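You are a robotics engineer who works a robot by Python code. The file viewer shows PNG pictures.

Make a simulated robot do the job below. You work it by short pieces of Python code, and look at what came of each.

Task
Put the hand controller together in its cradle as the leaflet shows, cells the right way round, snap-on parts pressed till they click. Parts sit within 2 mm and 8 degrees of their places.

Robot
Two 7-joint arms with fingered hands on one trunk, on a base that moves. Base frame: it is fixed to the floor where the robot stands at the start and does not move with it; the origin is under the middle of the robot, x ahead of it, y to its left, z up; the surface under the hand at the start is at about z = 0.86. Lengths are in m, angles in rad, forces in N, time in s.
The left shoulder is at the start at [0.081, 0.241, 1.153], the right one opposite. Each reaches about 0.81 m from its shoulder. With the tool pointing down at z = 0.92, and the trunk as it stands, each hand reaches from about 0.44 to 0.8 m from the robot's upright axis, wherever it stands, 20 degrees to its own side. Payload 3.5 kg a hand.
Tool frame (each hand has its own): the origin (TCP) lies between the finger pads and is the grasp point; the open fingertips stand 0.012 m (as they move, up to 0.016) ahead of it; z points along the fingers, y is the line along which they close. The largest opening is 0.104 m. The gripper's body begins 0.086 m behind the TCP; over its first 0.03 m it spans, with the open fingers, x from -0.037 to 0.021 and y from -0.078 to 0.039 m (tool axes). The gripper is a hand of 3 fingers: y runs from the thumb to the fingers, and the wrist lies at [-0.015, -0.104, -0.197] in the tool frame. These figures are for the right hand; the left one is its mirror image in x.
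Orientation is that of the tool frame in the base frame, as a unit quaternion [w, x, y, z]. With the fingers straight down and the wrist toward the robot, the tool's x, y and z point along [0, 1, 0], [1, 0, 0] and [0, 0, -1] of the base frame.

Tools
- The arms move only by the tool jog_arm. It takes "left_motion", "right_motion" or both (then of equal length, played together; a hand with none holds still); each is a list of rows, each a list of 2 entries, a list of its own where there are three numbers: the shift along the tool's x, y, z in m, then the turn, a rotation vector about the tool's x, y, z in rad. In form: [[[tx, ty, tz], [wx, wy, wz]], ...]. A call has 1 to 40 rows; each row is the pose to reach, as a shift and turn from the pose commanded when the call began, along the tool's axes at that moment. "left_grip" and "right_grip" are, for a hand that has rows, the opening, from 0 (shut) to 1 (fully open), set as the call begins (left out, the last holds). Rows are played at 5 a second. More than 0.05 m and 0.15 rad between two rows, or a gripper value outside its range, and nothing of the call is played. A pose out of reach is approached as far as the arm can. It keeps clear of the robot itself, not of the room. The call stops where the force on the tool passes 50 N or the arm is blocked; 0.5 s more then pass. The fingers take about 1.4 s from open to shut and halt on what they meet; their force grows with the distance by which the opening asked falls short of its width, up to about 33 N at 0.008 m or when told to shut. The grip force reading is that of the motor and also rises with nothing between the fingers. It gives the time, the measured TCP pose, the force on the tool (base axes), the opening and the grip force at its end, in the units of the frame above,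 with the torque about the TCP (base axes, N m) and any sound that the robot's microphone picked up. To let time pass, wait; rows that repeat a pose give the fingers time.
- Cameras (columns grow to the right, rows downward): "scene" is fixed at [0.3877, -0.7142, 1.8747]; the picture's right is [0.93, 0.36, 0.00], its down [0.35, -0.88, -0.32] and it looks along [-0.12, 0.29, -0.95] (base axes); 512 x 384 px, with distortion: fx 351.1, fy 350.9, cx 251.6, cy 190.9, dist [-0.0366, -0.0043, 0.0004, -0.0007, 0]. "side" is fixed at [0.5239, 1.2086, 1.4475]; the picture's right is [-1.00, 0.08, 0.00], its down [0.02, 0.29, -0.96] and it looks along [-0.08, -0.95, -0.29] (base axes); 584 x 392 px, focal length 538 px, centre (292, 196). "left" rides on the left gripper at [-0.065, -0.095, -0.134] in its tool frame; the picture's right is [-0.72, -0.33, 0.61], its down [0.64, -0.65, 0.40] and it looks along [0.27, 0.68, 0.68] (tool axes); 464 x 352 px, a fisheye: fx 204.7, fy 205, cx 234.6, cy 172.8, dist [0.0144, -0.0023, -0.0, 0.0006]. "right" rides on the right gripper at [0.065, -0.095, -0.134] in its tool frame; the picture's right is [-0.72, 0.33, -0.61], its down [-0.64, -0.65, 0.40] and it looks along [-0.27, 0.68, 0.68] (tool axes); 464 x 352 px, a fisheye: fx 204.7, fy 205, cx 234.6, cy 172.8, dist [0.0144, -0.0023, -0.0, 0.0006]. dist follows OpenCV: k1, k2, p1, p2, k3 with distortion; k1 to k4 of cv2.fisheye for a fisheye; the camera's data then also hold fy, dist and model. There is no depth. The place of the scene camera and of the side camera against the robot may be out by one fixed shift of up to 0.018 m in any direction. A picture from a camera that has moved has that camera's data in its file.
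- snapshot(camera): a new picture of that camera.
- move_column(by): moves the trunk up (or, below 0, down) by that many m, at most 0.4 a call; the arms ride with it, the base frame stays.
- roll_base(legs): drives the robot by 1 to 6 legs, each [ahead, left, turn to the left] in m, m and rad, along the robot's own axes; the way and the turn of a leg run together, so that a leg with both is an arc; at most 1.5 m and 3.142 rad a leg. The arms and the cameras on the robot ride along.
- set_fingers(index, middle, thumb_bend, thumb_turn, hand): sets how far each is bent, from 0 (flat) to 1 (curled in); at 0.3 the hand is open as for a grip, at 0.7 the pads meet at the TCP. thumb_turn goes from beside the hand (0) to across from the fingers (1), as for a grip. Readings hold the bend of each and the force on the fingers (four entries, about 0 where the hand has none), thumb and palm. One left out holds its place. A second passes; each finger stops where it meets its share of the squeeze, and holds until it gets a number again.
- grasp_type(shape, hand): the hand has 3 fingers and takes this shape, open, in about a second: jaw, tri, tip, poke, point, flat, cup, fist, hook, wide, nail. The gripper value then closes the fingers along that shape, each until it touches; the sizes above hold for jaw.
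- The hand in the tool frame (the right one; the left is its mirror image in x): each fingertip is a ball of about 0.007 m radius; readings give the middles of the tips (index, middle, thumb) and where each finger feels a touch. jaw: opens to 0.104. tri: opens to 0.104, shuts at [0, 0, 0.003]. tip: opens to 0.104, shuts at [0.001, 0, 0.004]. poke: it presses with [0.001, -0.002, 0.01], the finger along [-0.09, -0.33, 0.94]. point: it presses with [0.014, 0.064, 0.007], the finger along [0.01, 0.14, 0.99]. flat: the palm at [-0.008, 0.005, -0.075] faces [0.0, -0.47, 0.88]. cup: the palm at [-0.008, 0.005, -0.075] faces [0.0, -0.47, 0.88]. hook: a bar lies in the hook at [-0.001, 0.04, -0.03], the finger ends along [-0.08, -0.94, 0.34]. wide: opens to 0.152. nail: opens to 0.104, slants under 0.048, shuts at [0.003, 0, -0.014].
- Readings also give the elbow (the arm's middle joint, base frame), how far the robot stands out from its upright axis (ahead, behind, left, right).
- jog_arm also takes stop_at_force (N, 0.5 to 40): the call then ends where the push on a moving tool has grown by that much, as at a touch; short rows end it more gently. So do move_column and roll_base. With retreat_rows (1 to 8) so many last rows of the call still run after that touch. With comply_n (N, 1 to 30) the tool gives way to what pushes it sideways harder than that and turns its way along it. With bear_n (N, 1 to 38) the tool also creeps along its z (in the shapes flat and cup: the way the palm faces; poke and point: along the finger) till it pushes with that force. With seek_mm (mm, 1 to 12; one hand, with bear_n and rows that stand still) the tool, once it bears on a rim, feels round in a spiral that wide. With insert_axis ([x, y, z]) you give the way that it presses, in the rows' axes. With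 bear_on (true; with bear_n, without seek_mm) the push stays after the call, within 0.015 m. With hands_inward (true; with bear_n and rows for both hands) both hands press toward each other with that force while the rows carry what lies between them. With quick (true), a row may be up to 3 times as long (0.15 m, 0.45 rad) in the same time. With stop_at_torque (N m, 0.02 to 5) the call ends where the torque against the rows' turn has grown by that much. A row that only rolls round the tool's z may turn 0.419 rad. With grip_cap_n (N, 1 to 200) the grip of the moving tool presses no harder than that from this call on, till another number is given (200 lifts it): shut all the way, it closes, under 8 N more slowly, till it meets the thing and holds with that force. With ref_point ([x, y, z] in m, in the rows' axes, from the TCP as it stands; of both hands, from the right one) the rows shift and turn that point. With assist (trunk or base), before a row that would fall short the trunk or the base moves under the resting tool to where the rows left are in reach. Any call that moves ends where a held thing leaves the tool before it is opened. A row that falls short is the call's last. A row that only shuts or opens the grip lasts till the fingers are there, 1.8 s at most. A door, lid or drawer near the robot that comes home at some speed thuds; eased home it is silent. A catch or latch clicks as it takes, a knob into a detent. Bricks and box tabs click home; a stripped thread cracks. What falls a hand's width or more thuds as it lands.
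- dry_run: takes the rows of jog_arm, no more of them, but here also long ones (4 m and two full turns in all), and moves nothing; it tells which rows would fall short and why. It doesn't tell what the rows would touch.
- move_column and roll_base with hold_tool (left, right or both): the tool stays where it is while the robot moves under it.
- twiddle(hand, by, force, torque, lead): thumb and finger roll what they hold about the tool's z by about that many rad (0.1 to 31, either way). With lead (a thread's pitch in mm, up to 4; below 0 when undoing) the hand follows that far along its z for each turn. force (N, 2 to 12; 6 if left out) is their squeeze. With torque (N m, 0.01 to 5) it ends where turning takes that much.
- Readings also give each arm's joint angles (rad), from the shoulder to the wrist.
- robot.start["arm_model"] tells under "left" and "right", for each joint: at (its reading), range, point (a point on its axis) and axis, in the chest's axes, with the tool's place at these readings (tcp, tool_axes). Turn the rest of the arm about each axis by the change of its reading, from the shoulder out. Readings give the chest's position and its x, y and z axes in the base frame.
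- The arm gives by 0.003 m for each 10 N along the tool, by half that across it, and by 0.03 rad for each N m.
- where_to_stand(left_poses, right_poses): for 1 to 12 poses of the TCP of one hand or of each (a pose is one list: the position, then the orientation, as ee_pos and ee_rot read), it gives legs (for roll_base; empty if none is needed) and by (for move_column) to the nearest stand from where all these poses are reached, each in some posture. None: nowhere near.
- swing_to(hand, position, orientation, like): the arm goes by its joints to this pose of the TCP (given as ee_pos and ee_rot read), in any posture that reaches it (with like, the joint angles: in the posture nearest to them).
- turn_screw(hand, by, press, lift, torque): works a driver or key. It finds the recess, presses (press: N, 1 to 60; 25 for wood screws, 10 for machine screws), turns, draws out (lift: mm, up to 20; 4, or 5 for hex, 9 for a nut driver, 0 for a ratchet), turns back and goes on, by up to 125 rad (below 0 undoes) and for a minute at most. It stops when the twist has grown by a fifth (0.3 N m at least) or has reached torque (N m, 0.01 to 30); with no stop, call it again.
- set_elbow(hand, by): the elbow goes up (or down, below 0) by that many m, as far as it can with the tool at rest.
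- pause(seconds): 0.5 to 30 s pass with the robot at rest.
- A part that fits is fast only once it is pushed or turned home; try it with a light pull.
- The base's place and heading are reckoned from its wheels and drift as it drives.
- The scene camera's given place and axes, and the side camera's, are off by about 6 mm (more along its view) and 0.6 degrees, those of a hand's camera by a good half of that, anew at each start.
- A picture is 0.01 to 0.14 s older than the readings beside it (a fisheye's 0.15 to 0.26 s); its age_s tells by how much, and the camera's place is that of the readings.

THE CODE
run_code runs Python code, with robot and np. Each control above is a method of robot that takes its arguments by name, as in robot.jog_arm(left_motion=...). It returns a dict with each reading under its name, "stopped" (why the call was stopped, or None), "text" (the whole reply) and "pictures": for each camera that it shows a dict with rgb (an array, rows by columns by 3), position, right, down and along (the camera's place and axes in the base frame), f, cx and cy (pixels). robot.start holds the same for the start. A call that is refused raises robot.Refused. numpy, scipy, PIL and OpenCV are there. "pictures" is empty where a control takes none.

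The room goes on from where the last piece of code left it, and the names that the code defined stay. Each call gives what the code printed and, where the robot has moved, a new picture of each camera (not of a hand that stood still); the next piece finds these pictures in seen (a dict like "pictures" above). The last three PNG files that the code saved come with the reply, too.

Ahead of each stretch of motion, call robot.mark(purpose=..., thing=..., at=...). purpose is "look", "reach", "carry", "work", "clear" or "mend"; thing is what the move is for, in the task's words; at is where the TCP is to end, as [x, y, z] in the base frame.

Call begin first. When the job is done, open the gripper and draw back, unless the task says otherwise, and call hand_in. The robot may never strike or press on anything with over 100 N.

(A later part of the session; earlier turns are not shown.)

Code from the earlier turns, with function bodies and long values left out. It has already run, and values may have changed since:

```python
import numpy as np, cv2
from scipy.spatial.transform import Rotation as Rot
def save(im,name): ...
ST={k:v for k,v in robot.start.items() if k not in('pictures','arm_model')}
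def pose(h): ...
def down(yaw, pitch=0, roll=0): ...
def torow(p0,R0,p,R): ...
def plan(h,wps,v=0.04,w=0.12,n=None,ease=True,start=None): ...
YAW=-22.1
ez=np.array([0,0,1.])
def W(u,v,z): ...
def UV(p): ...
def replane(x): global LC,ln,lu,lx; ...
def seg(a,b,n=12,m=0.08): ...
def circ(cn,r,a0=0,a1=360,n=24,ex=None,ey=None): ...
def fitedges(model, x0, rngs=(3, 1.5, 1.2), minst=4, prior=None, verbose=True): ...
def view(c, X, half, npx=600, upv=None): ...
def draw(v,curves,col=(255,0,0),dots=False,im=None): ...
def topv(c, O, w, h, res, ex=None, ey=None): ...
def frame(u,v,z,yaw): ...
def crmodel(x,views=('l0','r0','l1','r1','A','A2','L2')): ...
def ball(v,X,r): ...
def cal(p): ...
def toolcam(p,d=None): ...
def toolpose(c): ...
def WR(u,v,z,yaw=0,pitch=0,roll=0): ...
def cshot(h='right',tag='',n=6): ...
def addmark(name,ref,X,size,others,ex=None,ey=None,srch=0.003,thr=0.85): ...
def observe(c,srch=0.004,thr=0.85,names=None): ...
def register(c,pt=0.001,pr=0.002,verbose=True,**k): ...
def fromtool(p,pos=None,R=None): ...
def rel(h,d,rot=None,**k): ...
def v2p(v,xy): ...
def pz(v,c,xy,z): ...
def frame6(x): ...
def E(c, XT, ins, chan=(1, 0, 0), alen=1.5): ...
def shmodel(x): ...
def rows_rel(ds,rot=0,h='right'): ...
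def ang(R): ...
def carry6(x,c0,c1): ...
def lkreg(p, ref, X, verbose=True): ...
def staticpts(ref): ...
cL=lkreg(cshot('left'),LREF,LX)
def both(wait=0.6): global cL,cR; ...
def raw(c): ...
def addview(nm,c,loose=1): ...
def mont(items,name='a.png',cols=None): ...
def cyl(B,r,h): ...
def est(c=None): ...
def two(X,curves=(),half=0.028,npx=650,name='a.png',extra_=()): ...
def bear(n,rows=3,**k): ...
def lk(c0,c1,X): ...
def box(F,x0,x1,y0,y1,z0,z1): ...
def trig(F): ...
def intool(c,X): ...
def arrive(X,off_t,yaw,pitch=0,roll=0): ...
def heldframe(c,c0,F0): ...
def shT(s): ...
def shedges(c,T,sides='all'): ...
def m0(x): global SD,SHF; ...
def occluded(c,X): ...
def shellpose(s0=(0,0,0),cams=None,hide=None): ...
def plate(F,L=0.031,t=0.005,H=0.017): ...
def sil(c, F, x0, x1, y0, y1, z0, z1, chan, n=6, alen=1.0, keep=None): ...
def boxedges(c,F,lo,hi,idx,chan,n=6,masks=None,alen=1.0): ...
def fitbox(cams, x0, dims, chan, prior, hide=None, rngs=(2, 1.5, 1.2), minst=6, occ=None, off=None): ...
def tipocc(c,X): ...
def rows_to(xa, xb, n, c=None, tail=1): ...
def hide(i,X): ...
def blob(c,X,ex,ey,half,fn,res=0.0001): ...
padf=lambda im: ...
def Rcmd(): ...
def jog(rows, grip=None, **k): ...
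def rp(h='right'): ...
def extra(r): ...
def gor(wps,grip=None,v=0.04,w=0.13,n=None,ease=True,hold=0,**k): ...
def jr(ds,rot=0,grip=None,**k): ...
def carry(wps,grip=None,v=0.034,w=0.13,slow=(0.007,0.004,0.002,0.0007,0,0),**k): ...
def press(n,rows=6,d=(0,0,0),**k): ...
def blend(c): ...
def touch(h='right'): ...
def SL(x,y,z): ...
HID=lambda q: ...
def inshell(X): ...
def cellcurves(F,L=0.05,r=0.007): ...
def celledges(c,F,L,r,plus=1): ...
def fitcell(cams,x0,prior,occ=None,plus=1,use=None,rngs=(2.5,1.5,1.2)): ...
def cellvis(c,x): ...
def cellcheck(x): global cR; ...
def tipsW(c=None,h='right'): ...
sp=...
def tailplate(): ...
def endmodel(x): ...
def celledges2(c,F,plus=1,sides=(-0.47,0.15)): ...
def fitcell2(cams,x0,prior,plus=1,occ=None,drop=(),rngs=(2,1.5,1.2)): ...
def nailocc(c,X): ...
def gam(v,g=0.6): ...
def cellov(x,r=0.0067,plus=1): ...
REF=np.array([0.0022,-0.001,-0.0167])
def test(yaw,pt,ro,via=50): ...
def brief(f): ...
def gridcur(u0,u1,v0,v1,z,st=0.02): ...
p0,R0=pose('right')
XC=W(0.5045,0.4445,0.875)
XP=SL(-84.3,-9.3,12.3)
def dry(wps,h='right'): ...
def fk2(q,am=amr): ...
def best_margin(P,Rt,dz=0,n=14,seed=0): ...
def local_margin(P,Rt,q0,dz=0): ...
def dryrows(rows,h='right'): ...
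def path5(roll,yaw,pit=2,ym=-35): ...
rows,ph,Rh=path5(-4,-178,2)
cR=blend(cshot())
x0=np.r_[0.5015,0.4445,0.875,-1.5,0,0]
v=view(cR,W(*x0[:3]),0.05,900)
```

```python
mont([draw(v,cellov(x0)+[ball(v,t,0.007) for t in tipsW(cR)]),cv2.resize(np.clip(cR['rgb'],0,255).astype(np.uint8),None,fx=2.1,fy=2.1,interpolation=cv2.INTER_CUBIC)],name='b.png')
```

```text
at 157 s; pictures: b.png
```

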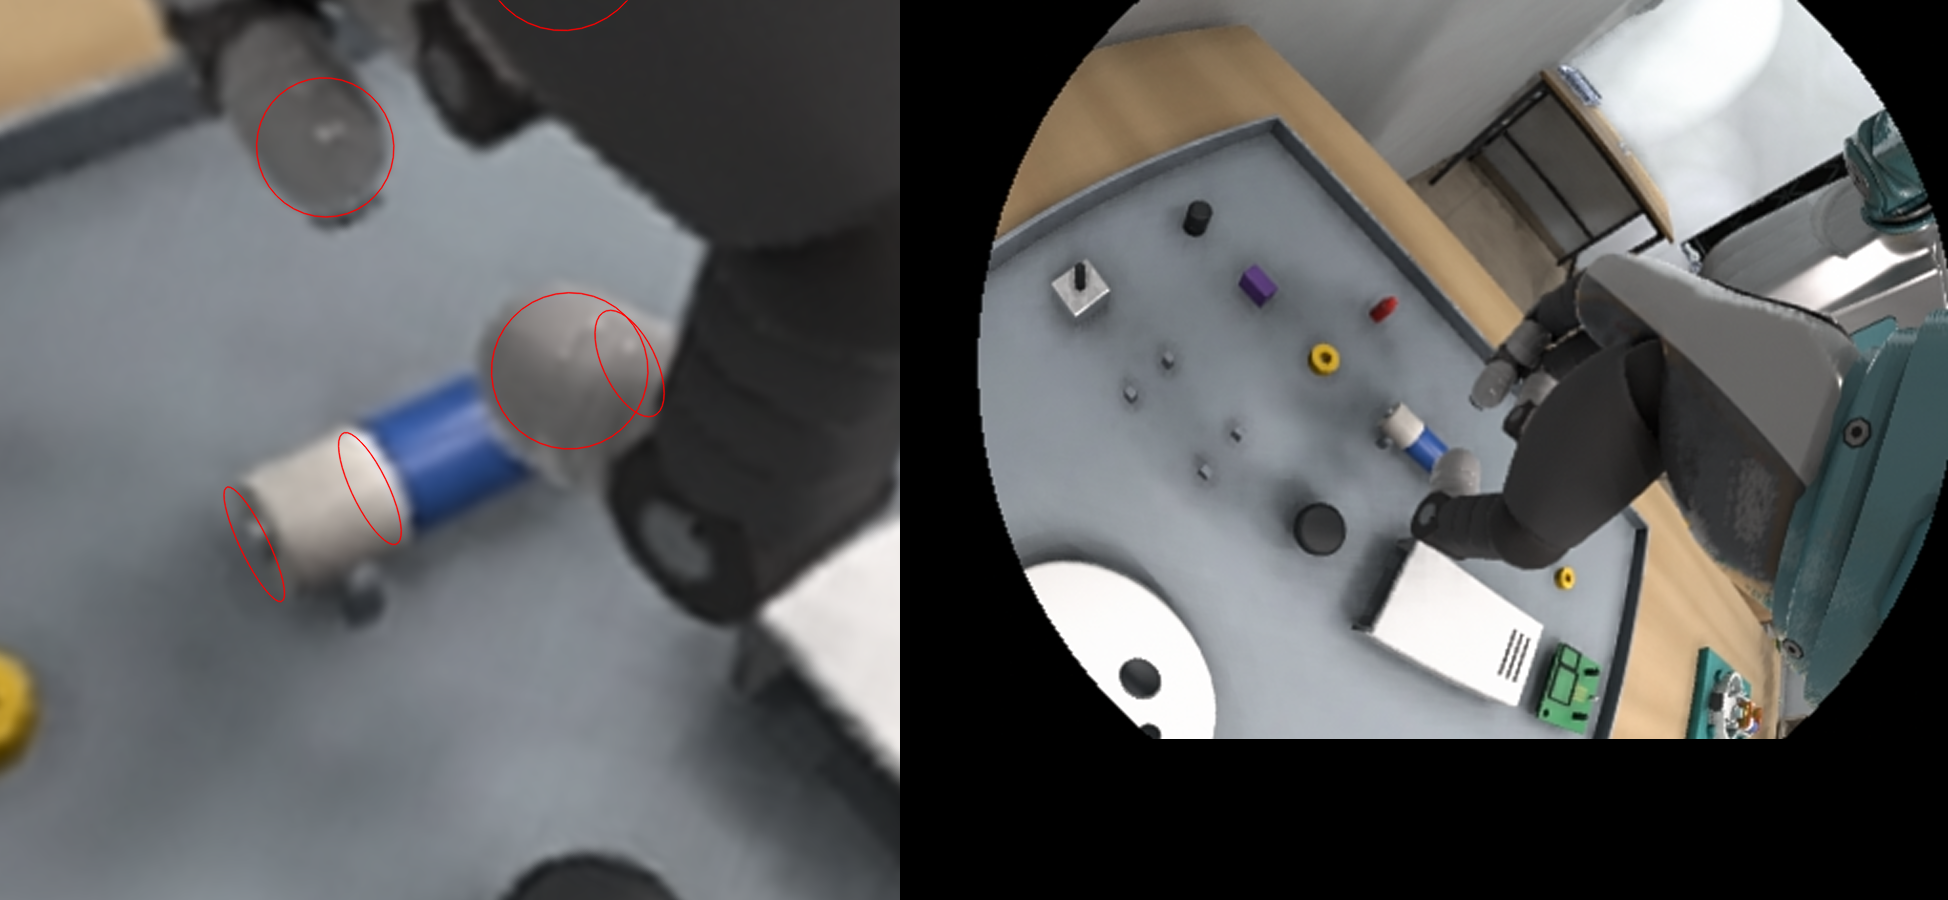

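```python
x1,Mc=fitcell2([cR],x0,[0.003,0.003,0.0005,2,0.1,0.1],occ=[1])
print(x1.round(4))
t=topv(cR,W(0.51,0.47,0.881),0.10,0.10,0.00012)
t2=topv(cR,W(0.51,0.47,0.914),0.10,0.10,0.00012)
mont([draw(gam(t,0.7),gridcur(0.47,0.55,0.43,0.51,0.881,0.01),dots=True),draw(gam(t2,0.6),gridcur(0.47,0.55,0.43,0.51,0.914,0.01),dots=True)],name='b.png')
```

```text
fit [ 0.5004  0.4444  0.8751 -0.9773  0.0004  0.    ] n 23 rms px 0.15
[ 0.5004  0.4444  0.8751 -0.9773  0.0004  0.    ]
at 157 s; pictures: b.png
```

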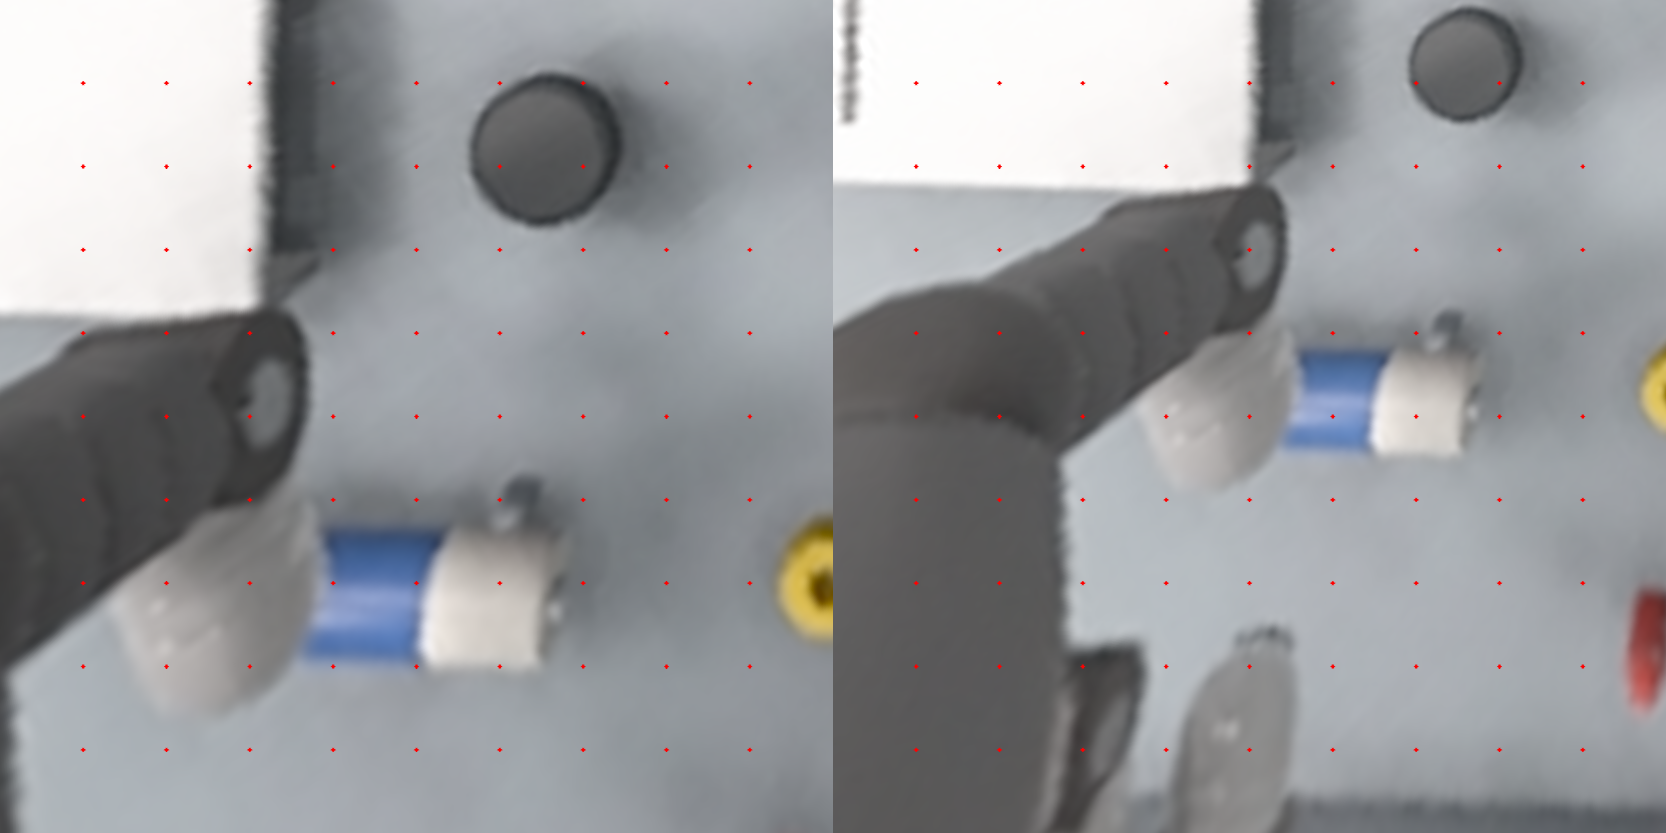

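```python
est()
robot.mark(purpose='reach',thing='second cell',at=[float(a) for a in pose('right')[0]+W(0.0008,-0.0009,-0.031)])
r=jr([(0.0008*min(1,a*1.5),-0.0009*min(1,a*1.5),-0.0285*a) for a in (0.12,0.35,0.6,0.8,0.93,1)],stop_at_force=4)
r=jr([(0,0,0)]*4,bear_n=3)
touch()
cR=blend(cshot())
print([UV(t) for t in tipsW(cR)])
x2,Mc=fitcell2([cR],x1,[0.003,0.003,0.0005,2,0.1,0.1],occ=[1])
v=view(cR,W(*x2[:3]),0.05,900)
mont([draw(v,cellov(x2)+[ball(v,t,0.007) for t in tipsW(cR)])],name='b.png')
```

```text
t 159.1 uvz [0.5027 0.4426 0.8618] ang [181.9  -3.5  -2. ] F [-0.1  0.1  0.4] open 0.0242 ff 0.1 0.1 0.1 
t 160.3 uvz [0.5021 0.4418 0.8578] ang [181.9  -3.5  -2. ] F [0.5 0.2 1.6] open 0.0249 ff 0.9 0.0 0.9 
   touch [[0.0062, 0.0156, -0.0071], None, [0.0028, -0.0191, -0.008]] tips [0.0028, 0.0189, -0.014] [0.0015, -0.0201, -0.0151] 
[array([0.5053, 0.4245, 0.8746]), array([0.4943, 0.4482, 0.907 ]), array([0.5028, 0.4634, 0.8745])]
fit [ 0.5001  0.4441  0.8752 -1.2524 -0.0002 -0.    ] n 18 rms px 0.16
at 160 s; pictures: scene, right, side, b.png
```

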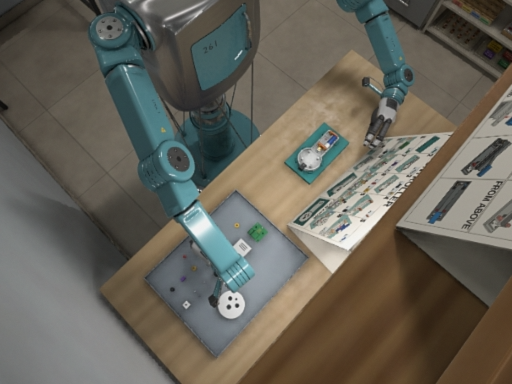

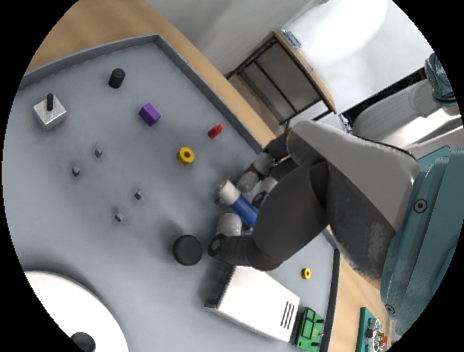

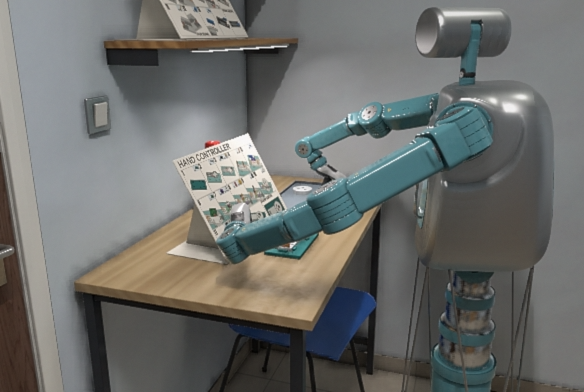

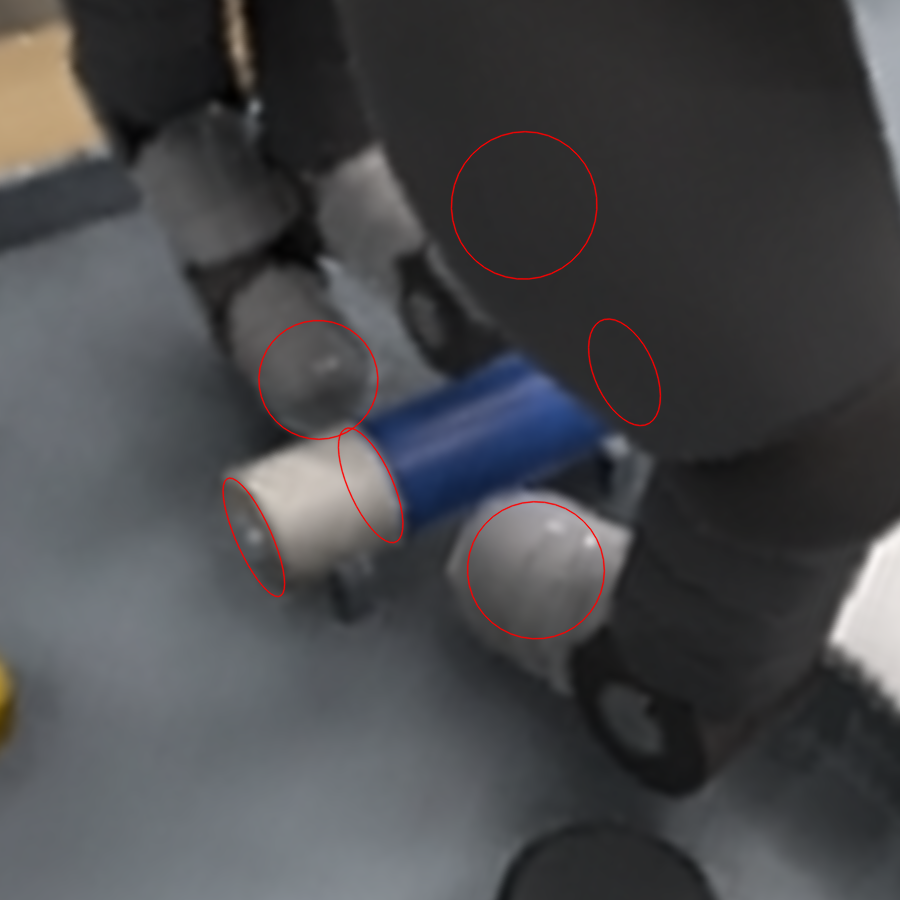

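```python
r=jr([(0,0,0)],grip=0,grip_cap_n=5,bear_n=3)
touch()
robot.mark(purpose='carry',thing='second cell',at=[float(a) for a in arrive(XP,REF,-1.3,2,-4)[0]])
r=jr([(0,0,d) for d in (0.003,0.009,0.017,0.024,0.028,0.028)])
touch()
cR=blend(cshot())
print([UV(t) for t in tipsW(cR)])
tm=tipsW(cR)[[0,2]].mean(0)
xg=np.r_[UV(tm)[0]-0.004,UV(tm)[1],UV(tm)[2],0,0,0]
v=view(cR,W(*xg[:3]),0.05,900)
mont([draw(v,cellov(xg)+[ball(v,t,0.007) for t in tipsW(cR)])],name='b.png')
```

```text
t 161.3 uvz [0.5018 0.4419 0.859 ] ang [181.7  -3.4  -2.1] F [ 0.4 -0.6  4.8] open 0.0105 ff 5.9 0.0 2.4 
   touch [[0.0054, 0.0062, -0.0079], None, [0.0022, -0.0101, -0.0122]] tips [0.0027, 0.0106, -0.0124] [0.0023, -0.015, -0.0142] 
t 162.7 uvz [0.503  0.4419 0.8867] ang [182.   -3.5  -2.1] F [-0.2 -0.5  0.6] open 0.0094 ff 4.5 0.0 4.5 
   touch [[0.0043, 0.0061, -0.0127], None, [0.0031, -0.0083, -0.0151]] tips [0.0027, 0.0106, -0.0124] [0.0031, -0.0139, -0.0146] 
[array([0.5061, 0.4318, 0.9013]), array([0.4967, 0.446 , 0.9446]), array([0.5058, 0.4564, 0.9026])]
at 163 s; pictures: scene, right, side, b.png
```

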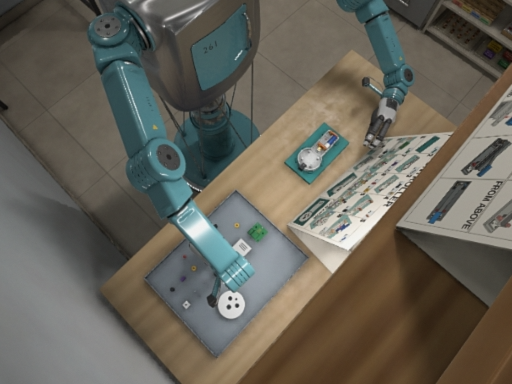

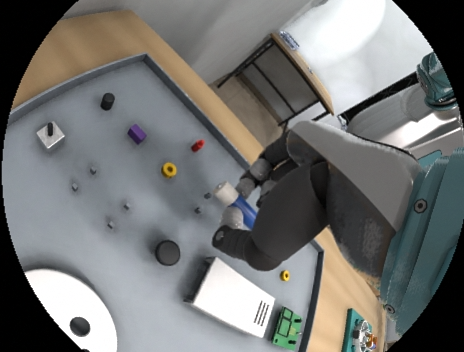

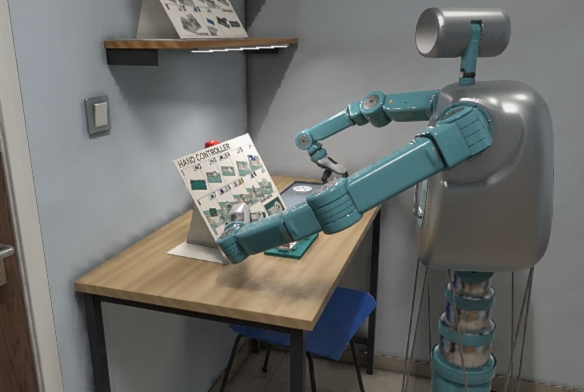

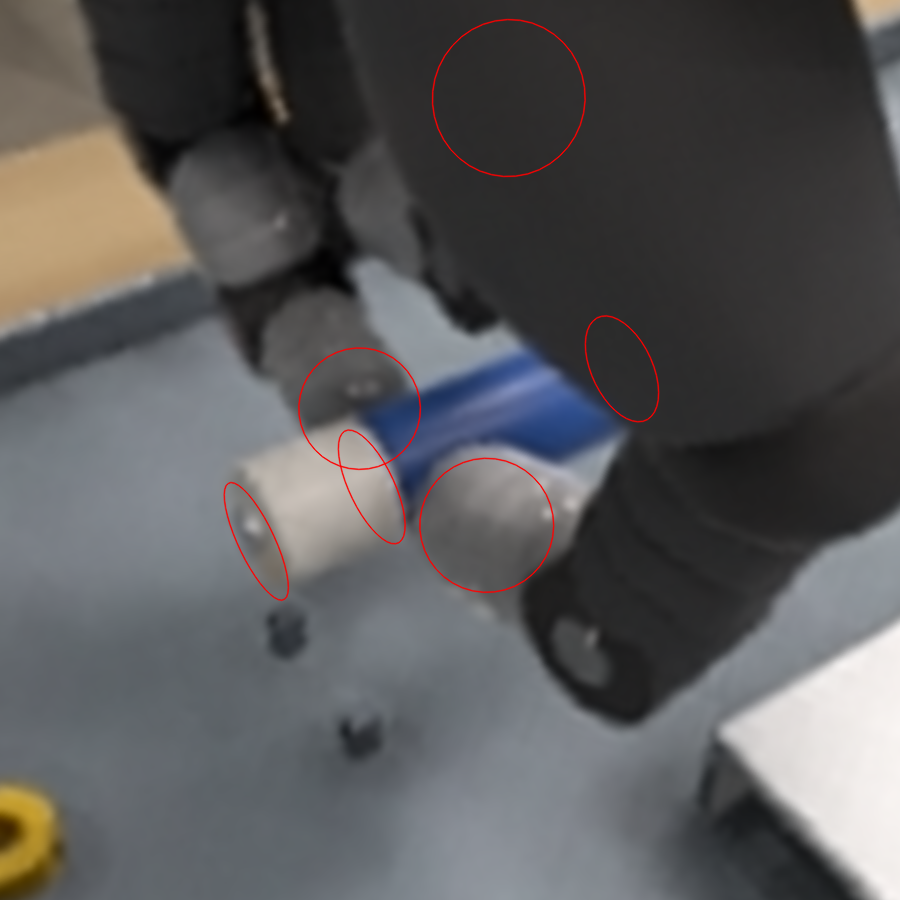

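```python
pt_,Rt_=toolpose(cR)
Xp=pt_+Rt_@np.array([0.0037,-0.0011,-0.0159])
xg=np.r_[UV(Xp)[0]-0.004,UV(Xp)[1],UV(Xp)[2],0,0,0]
x3,Mc=fitcell2([cR],xg,[0.003,0.0005,0.0005,3,2,0.1],occ=[1])
F3=frame6(x3); c3_=cR
ct=intool(cR,F3.O); ax=Rt_.T@F3.R[:,0]
print('cell in tool',ct.round(4),ax.round(3),np.degrees(ax).round(1))
v=view(cR,W(*x3[:3]),0.04,800)
mont([draw(v,cellov(x3)+[ball(v,t,0.007) for t in tipsW(cR)])],name='b.png')
print(sp, UV(SL(-59.2-24.6,-9.3,12.3)), UV(SL(0,0,0)-SL(-100,0,0)))
```

```text
fit [ 0.5016  0.4434  0.9025 -0.7315 -0.6618 -0.    ] n 15 rms px 0.09
cell in tool [-0.0015 -0.0011 -0.0158] [ 0.996  0.047 -0.071] [57.1  2.7 -4. ]
[0.0004 0.     0.0528] [0.0114 0.462  0.8859] [ 0.1    -0.0019  0.    ]
at 163 s; pictures: b.png
```

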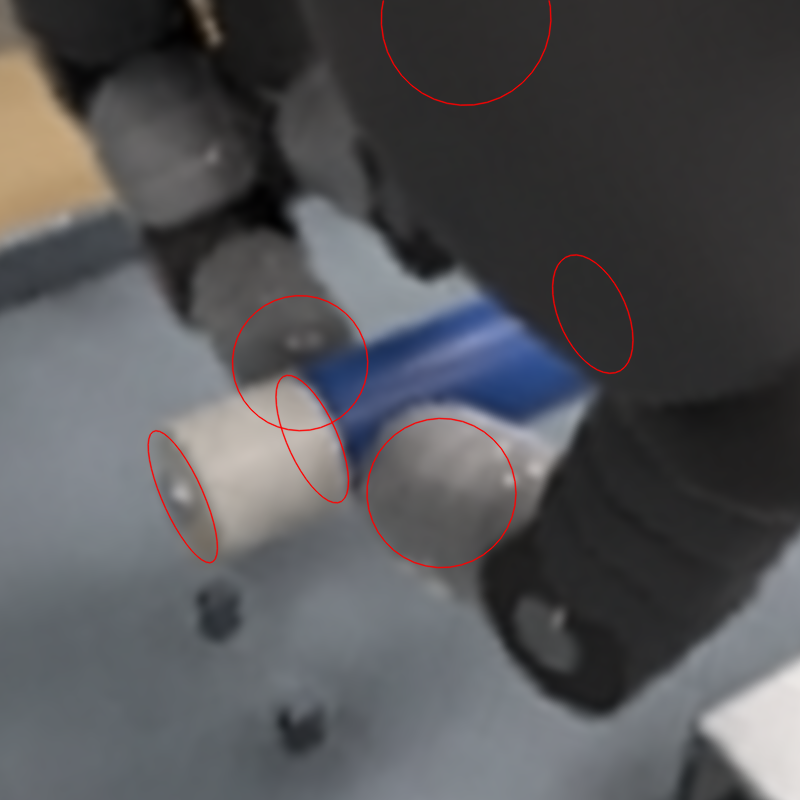

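```python
def alignR(R,a_tool,a_world):
    a=R@a_tool;a=a/np.linalg.norm(a);b=a_world/np.linalg.norm(a_world)
    w=np.cross(a,b);s=np.linalg.norm(w)
    return R if s<1e-9 else Rot.from_rotvec(w/s*np.arctan2(s,a@b)).as_matrix()@R
sx=SL(0,0,0)-SL(-100,0,0);sx/=np.linalg.norm(sx)
Rg=alignR(down(YAW-1,15,-4),ax,-sx)
print(ang(Rg))
Xh=SL(-83.8,-9.3,0);Xh[2]=0.9085
pg=Xh-Rg@ct
est()
p0,R0=pose('right')
wps=[(p0+ez*0.014,R0),WR(0.46,0.443,0.915,-130,2,-4),WR(0.29,0.445,0.925,-40,6,-4),(pg+W(0.06,-0.003,0.02),Rg),(pg+ez*0.011,Rg)]
rows=plan('right',wps,0.034,0.13)+[torow(p0,R0,pg+ez*d,Rg) for d in (0.007,0.004,0.002,0.0007,0,0)]
print(dryrows(rows))
```

```text
[ 1.6662  4.3309 14.8921]
(36, 'every row is in reach')
at 163 s; pictures: scene, side
```

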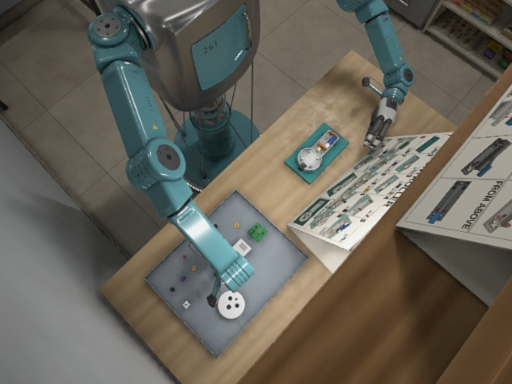

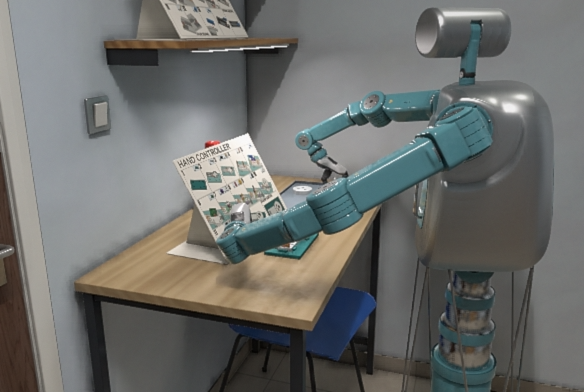

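```python
robot.mark(purpose='carry',thing='second cell',at=[float(a) for a in pg-ez*0.012])
r=jog(rows)
print(ST['right_joint angles'])
both(0)
sp=shellpose(sp,hide=HID);print(sp)
def cellx(c,ct,ax):
    p,R=toolpose(c);a=UV(-R@ax)
    return np.r_[UV(p+R@ct),np.degrees(np.arctan2(a[1],a[0])),-np.degrees(np.arcsin(a[2])),0]
xk=cellx(cR,ct,ax);print(xk.round(4),inshell(W(*xk[:3])))
vs=two(W(*xk[:3])-ez*0.008,cellov(xk,plus=-1),half=0.045,npx=900,name='b.png')
```

```text
t 170.1 uvz [0.011  0.4671 0.8899] ang [ 1.8  5.  15. ] F [-0.3 -0.  -0.5] open 0.009 ff 4.3 0.0 4.5 
[1.319, -0.049, -1.813, 1.543, 0.316, -1.559, 1.723]
reg n 44 rms px 0.08 d [ 0.1 -0.3  1.1  0.2 -1.4  2. ] tcp [0.0108 0.4682 0.8896]
   reg ang [ 1.78  4.87 14.97] cam [0.0108 0.4672 0.8901]
fit [ 0.0004  0.0001 -0.1131] n 26 rms px 0.29
[ 0.0004  0.0001 -0.1131]
[ 0.011   0.463   0.9046 -1.15   -0.5447  0.    ] [-84.2768  -8.6022  30.9277]
at 170 s; pictures: scene, right, side, b.png
```

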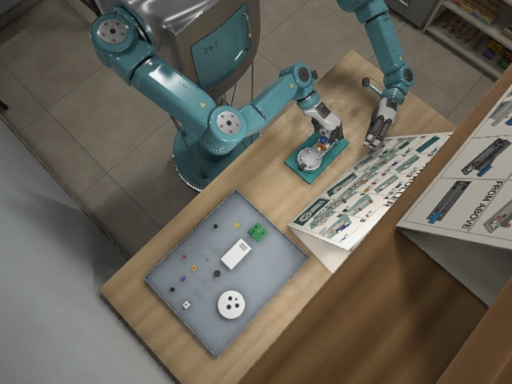

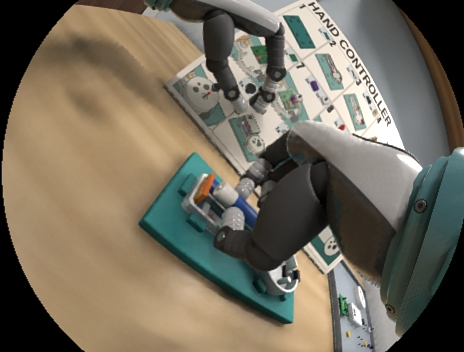

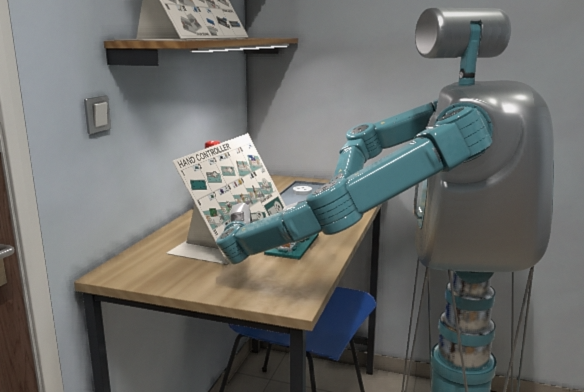

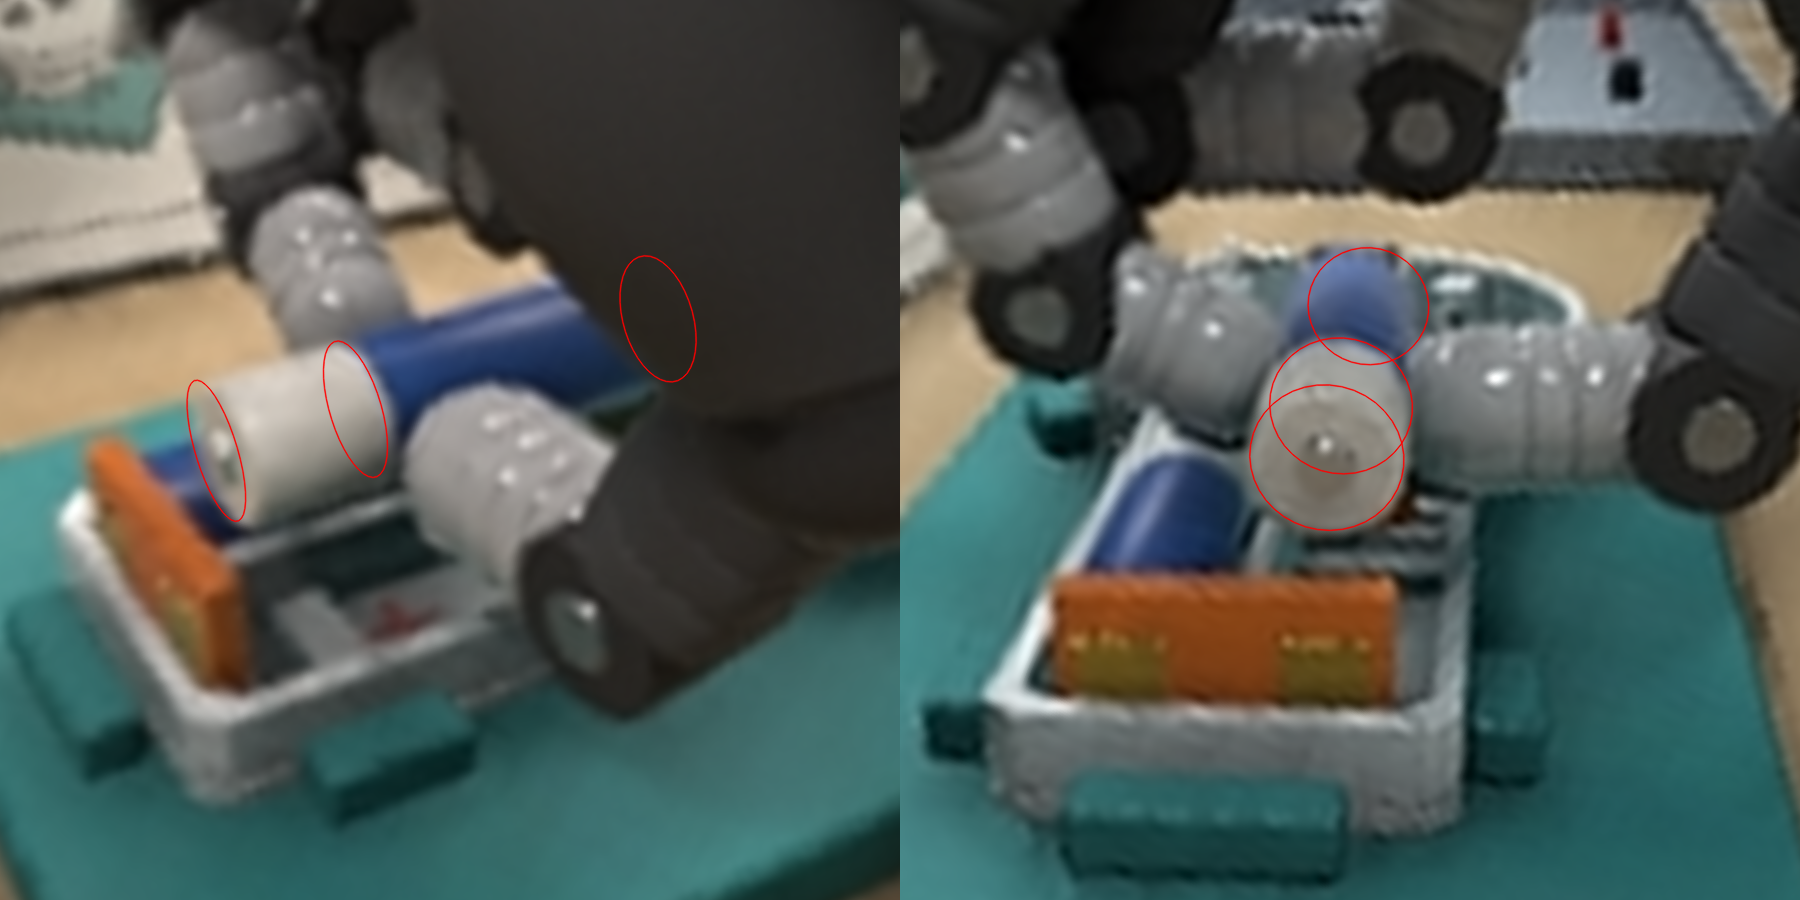

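```python
x4,Mc=fitcell2([cR,cL],xk,[0.003,0.003,0.003,3,3,0.1],plus=-1,occ=[1,1])
print(inshell(W(*x4[:3])),x4[3:5])
pl_=[np.array([SL(x_,-16,20.4),SL(x_,16,20.4)]) for x_ in (-110.2,-58.4)]+[np.array([SL(-110.2,-16,20.4),SL(-110.2,-16,10)])]
vs=two(W(*x4[:3])-ez*0.006+sx*-0.015,cellov(x4,plus=-1)+pl_,half=0.028,npx=900,name='b.png')
print([inshell(t).round(1) for t in tipsW(cR)])
```

```text
fit [ 0.0115  0.464   0.9044  1.3782 -1.3656 -0.    ] n 38 rms px 0.23
[-83.752   -7.5807  30.8051] [ 1.3782 -1.3656]
[array([-89. ,   2.9,  32.3]), array([-79.9, -21.6,  73.3]), array([-87.6, -21.8,  28.8])]
at 170 s; pictures: b.png
```

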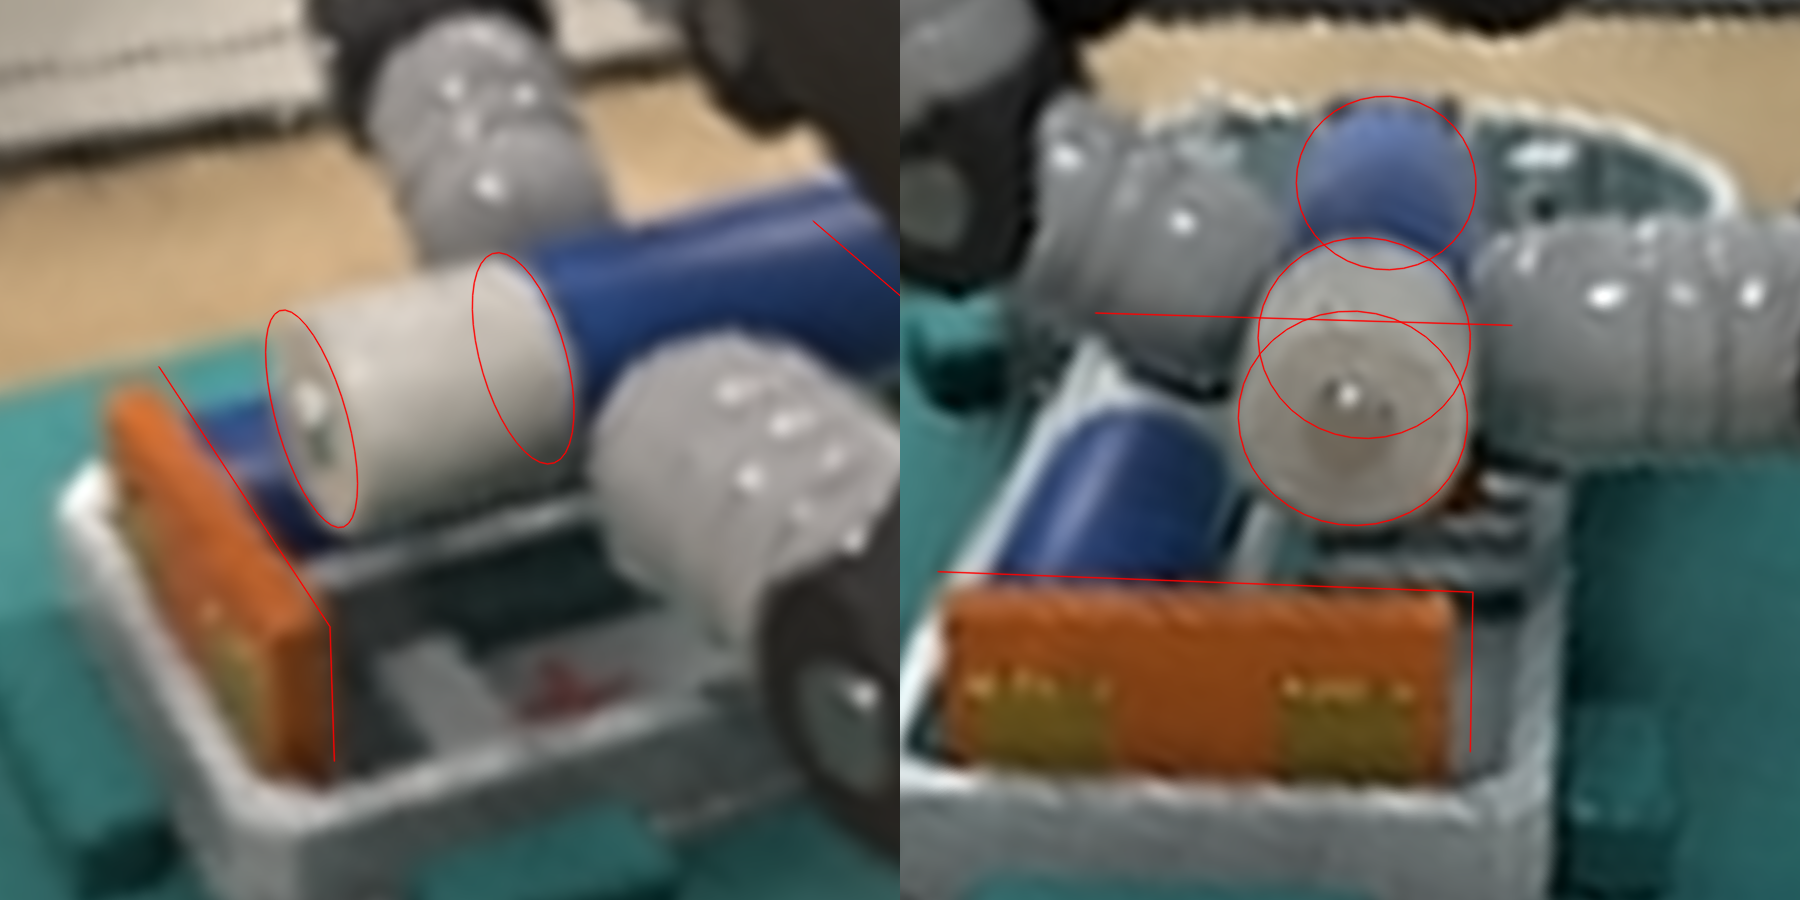

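```python
est()
Xb=UV(SL(-83.8,-9.2,0))
xm=np.r_[Xb[:2],0.9025,-0.9,-0.3,0];xb=np.r_[Xb[:2],0.8960,-0.9,-0.3,0]
rows=rows_to(x4,xm,2,tail=0)+[rows_to(x4,np.r_[Xb[:2],z_,-0.9,-0.3,0],1,tail=0)[0] for z_ in (0.900,0.898,0.8967,0.896,0.896)]
r=jog(rows,stop_at_force=1.5)
touch()
cprev=cR
both(0)
x5=heldframe(cR,cprev,frame6(x4))
x5,Mc=fitcell2([cR,cL],x5,[0.002,0.002,0.002,2,2,0.1],plus=-1,occ=[1,1])
print(inshell(W(*x5[:3])),x5[3:5])
vs=two(W(*x5[:3])-ez*0.003+sx*-0.010,cellov(x5,plus=-1),half=0.033,npx=900,name='b.png')
```

```text
(chain reset)
t 172.0 uvz [0.0112 0.4653 0.8812] ang [-0.7  4.6 14.6] F [-0.2  0.1 -0.5] open 0.0091 ff 4.4 0.1 4.6 STOP
   | stopped in row 7 (right hand): the force on the tool changed by as much as was asked; the commanded pose now lies on the row's line, as far along as t
   touch [[0.0024, 0.0065, -0.0143], None, [0.002, -0.0078, -0.0151]] tips [0.0034, 0.0108, -0.0138] [0.0024, -0.0142, -0.0154] 
reg n 45 rms px 0.10 d [-0.4  0.6  1.8 -1.   0.1 -1.2] tcp [0.0111 0.4658 0.8814]
   reg ang [-0.79  4.59 14.49] cam [0.0103 0.4648 0.8828]
fit [ 0.0125  0.4623  0.8953 -1.3129 -0.0651 -0.3361] n 37 rms px 0.28
[-82.7345  -9.2611  21.6161] [-1.3129 -0.0651]
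at 172 s; pictures: scene, right, side, b.png
```

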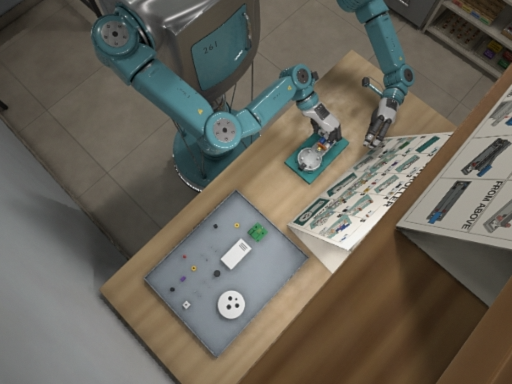

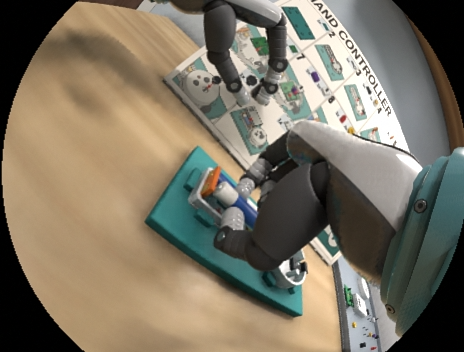

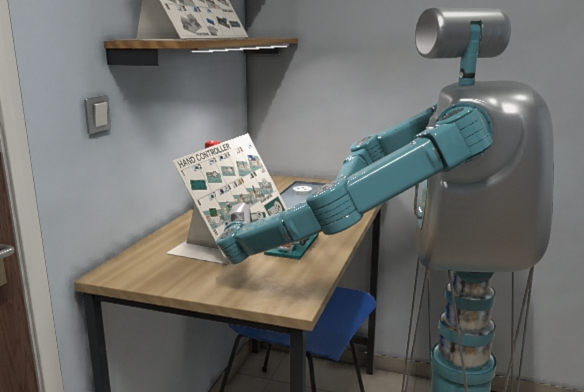

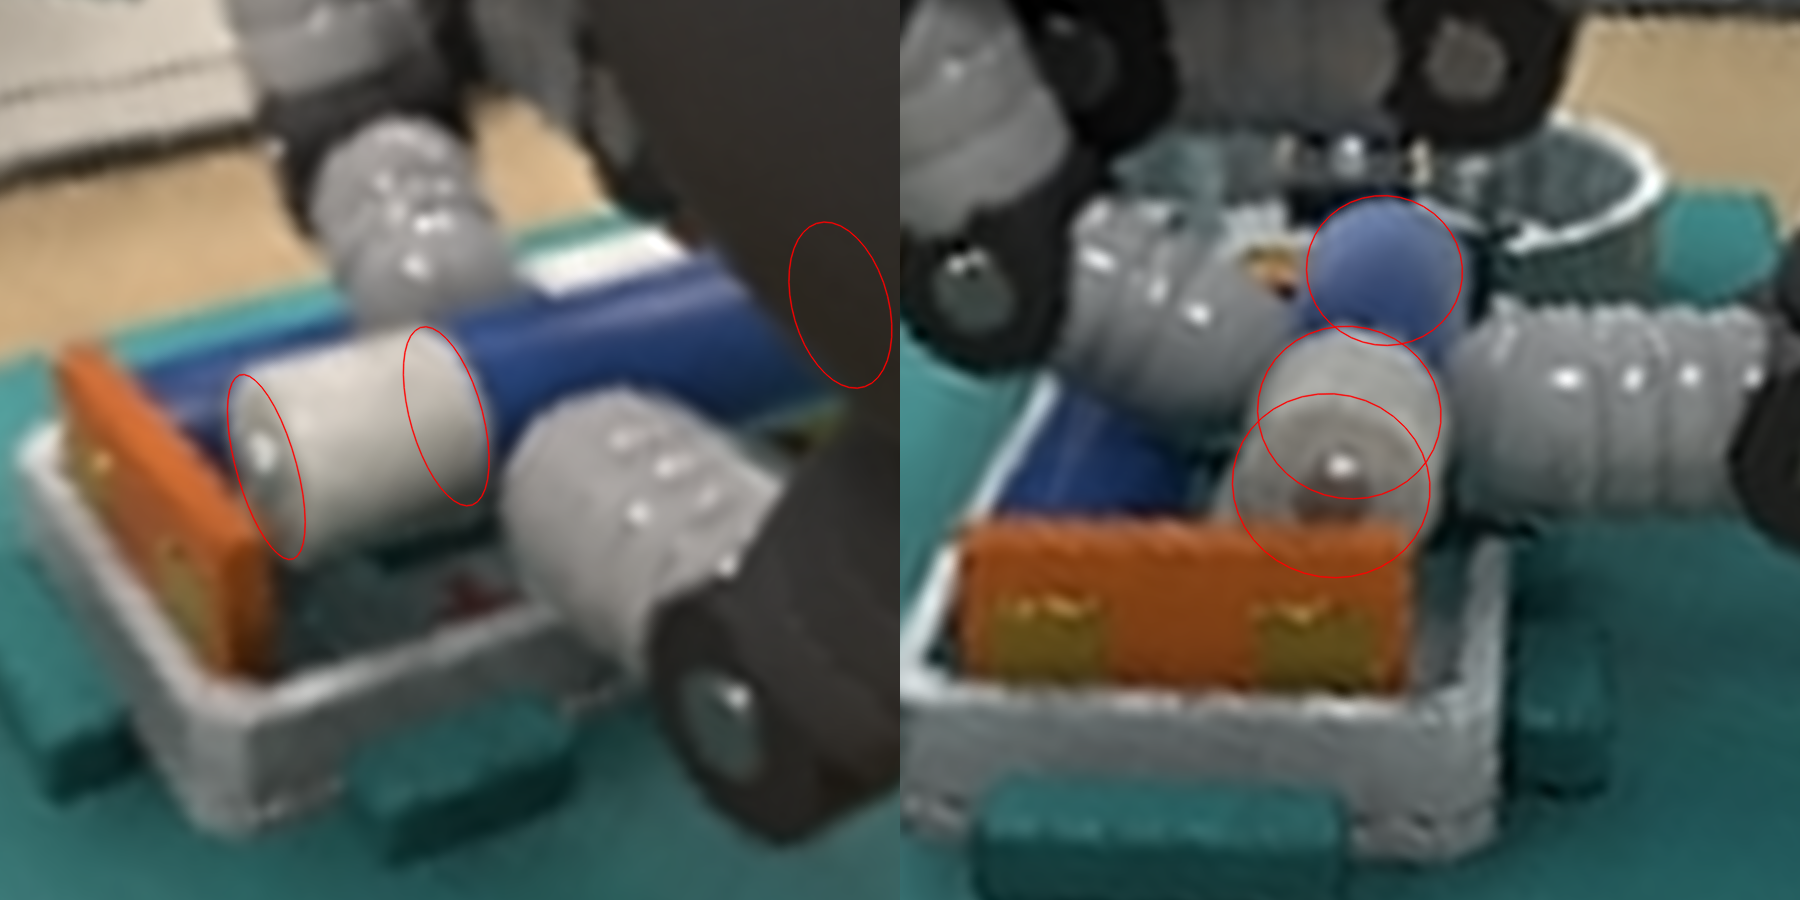

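```python
robot.mark(purpose='clear',thing='second cell',at=[float(a) for a in pose('right')[0]+ez*0.002])
r=jr([(0,0,0.0004),(0,0,0.001),(0,0,0.0016),(0,0,0.002)],grip=0.2)
touch()
both(0.3)
x6=np.r_[UV(SL(-83.8,-9.3,12.3)),-1.2,0,0]
vs=two(W(*x6[:3])+sx*-0.010,cellov(x6,plus=-1),half=0.036,npx=900,name='b.png')
```

```text
t 173.7 uvz [0.0111 0.4659 0.8832] ang [-0.7  4.6 14.6] F [-0.2 -0.1 -0.1] open 0.0218 ff 0.0 0.1 0.0 
   touch None tips [0.0021, 0.0176, -0.0141] [0.0018, -0.0192, -0.0153] 
reg n 44 rms px 0.06 d [-0.1 -0.4  1.4 -0.9 -0.7 -0.7] tcp [0.0109 0.4664 0.8821]
   reg ang [-0.79  4.58 14.56] cam [0.0108 0.4651 0.8828]
at 174 s; pictures: scene, right, side, b.png
```

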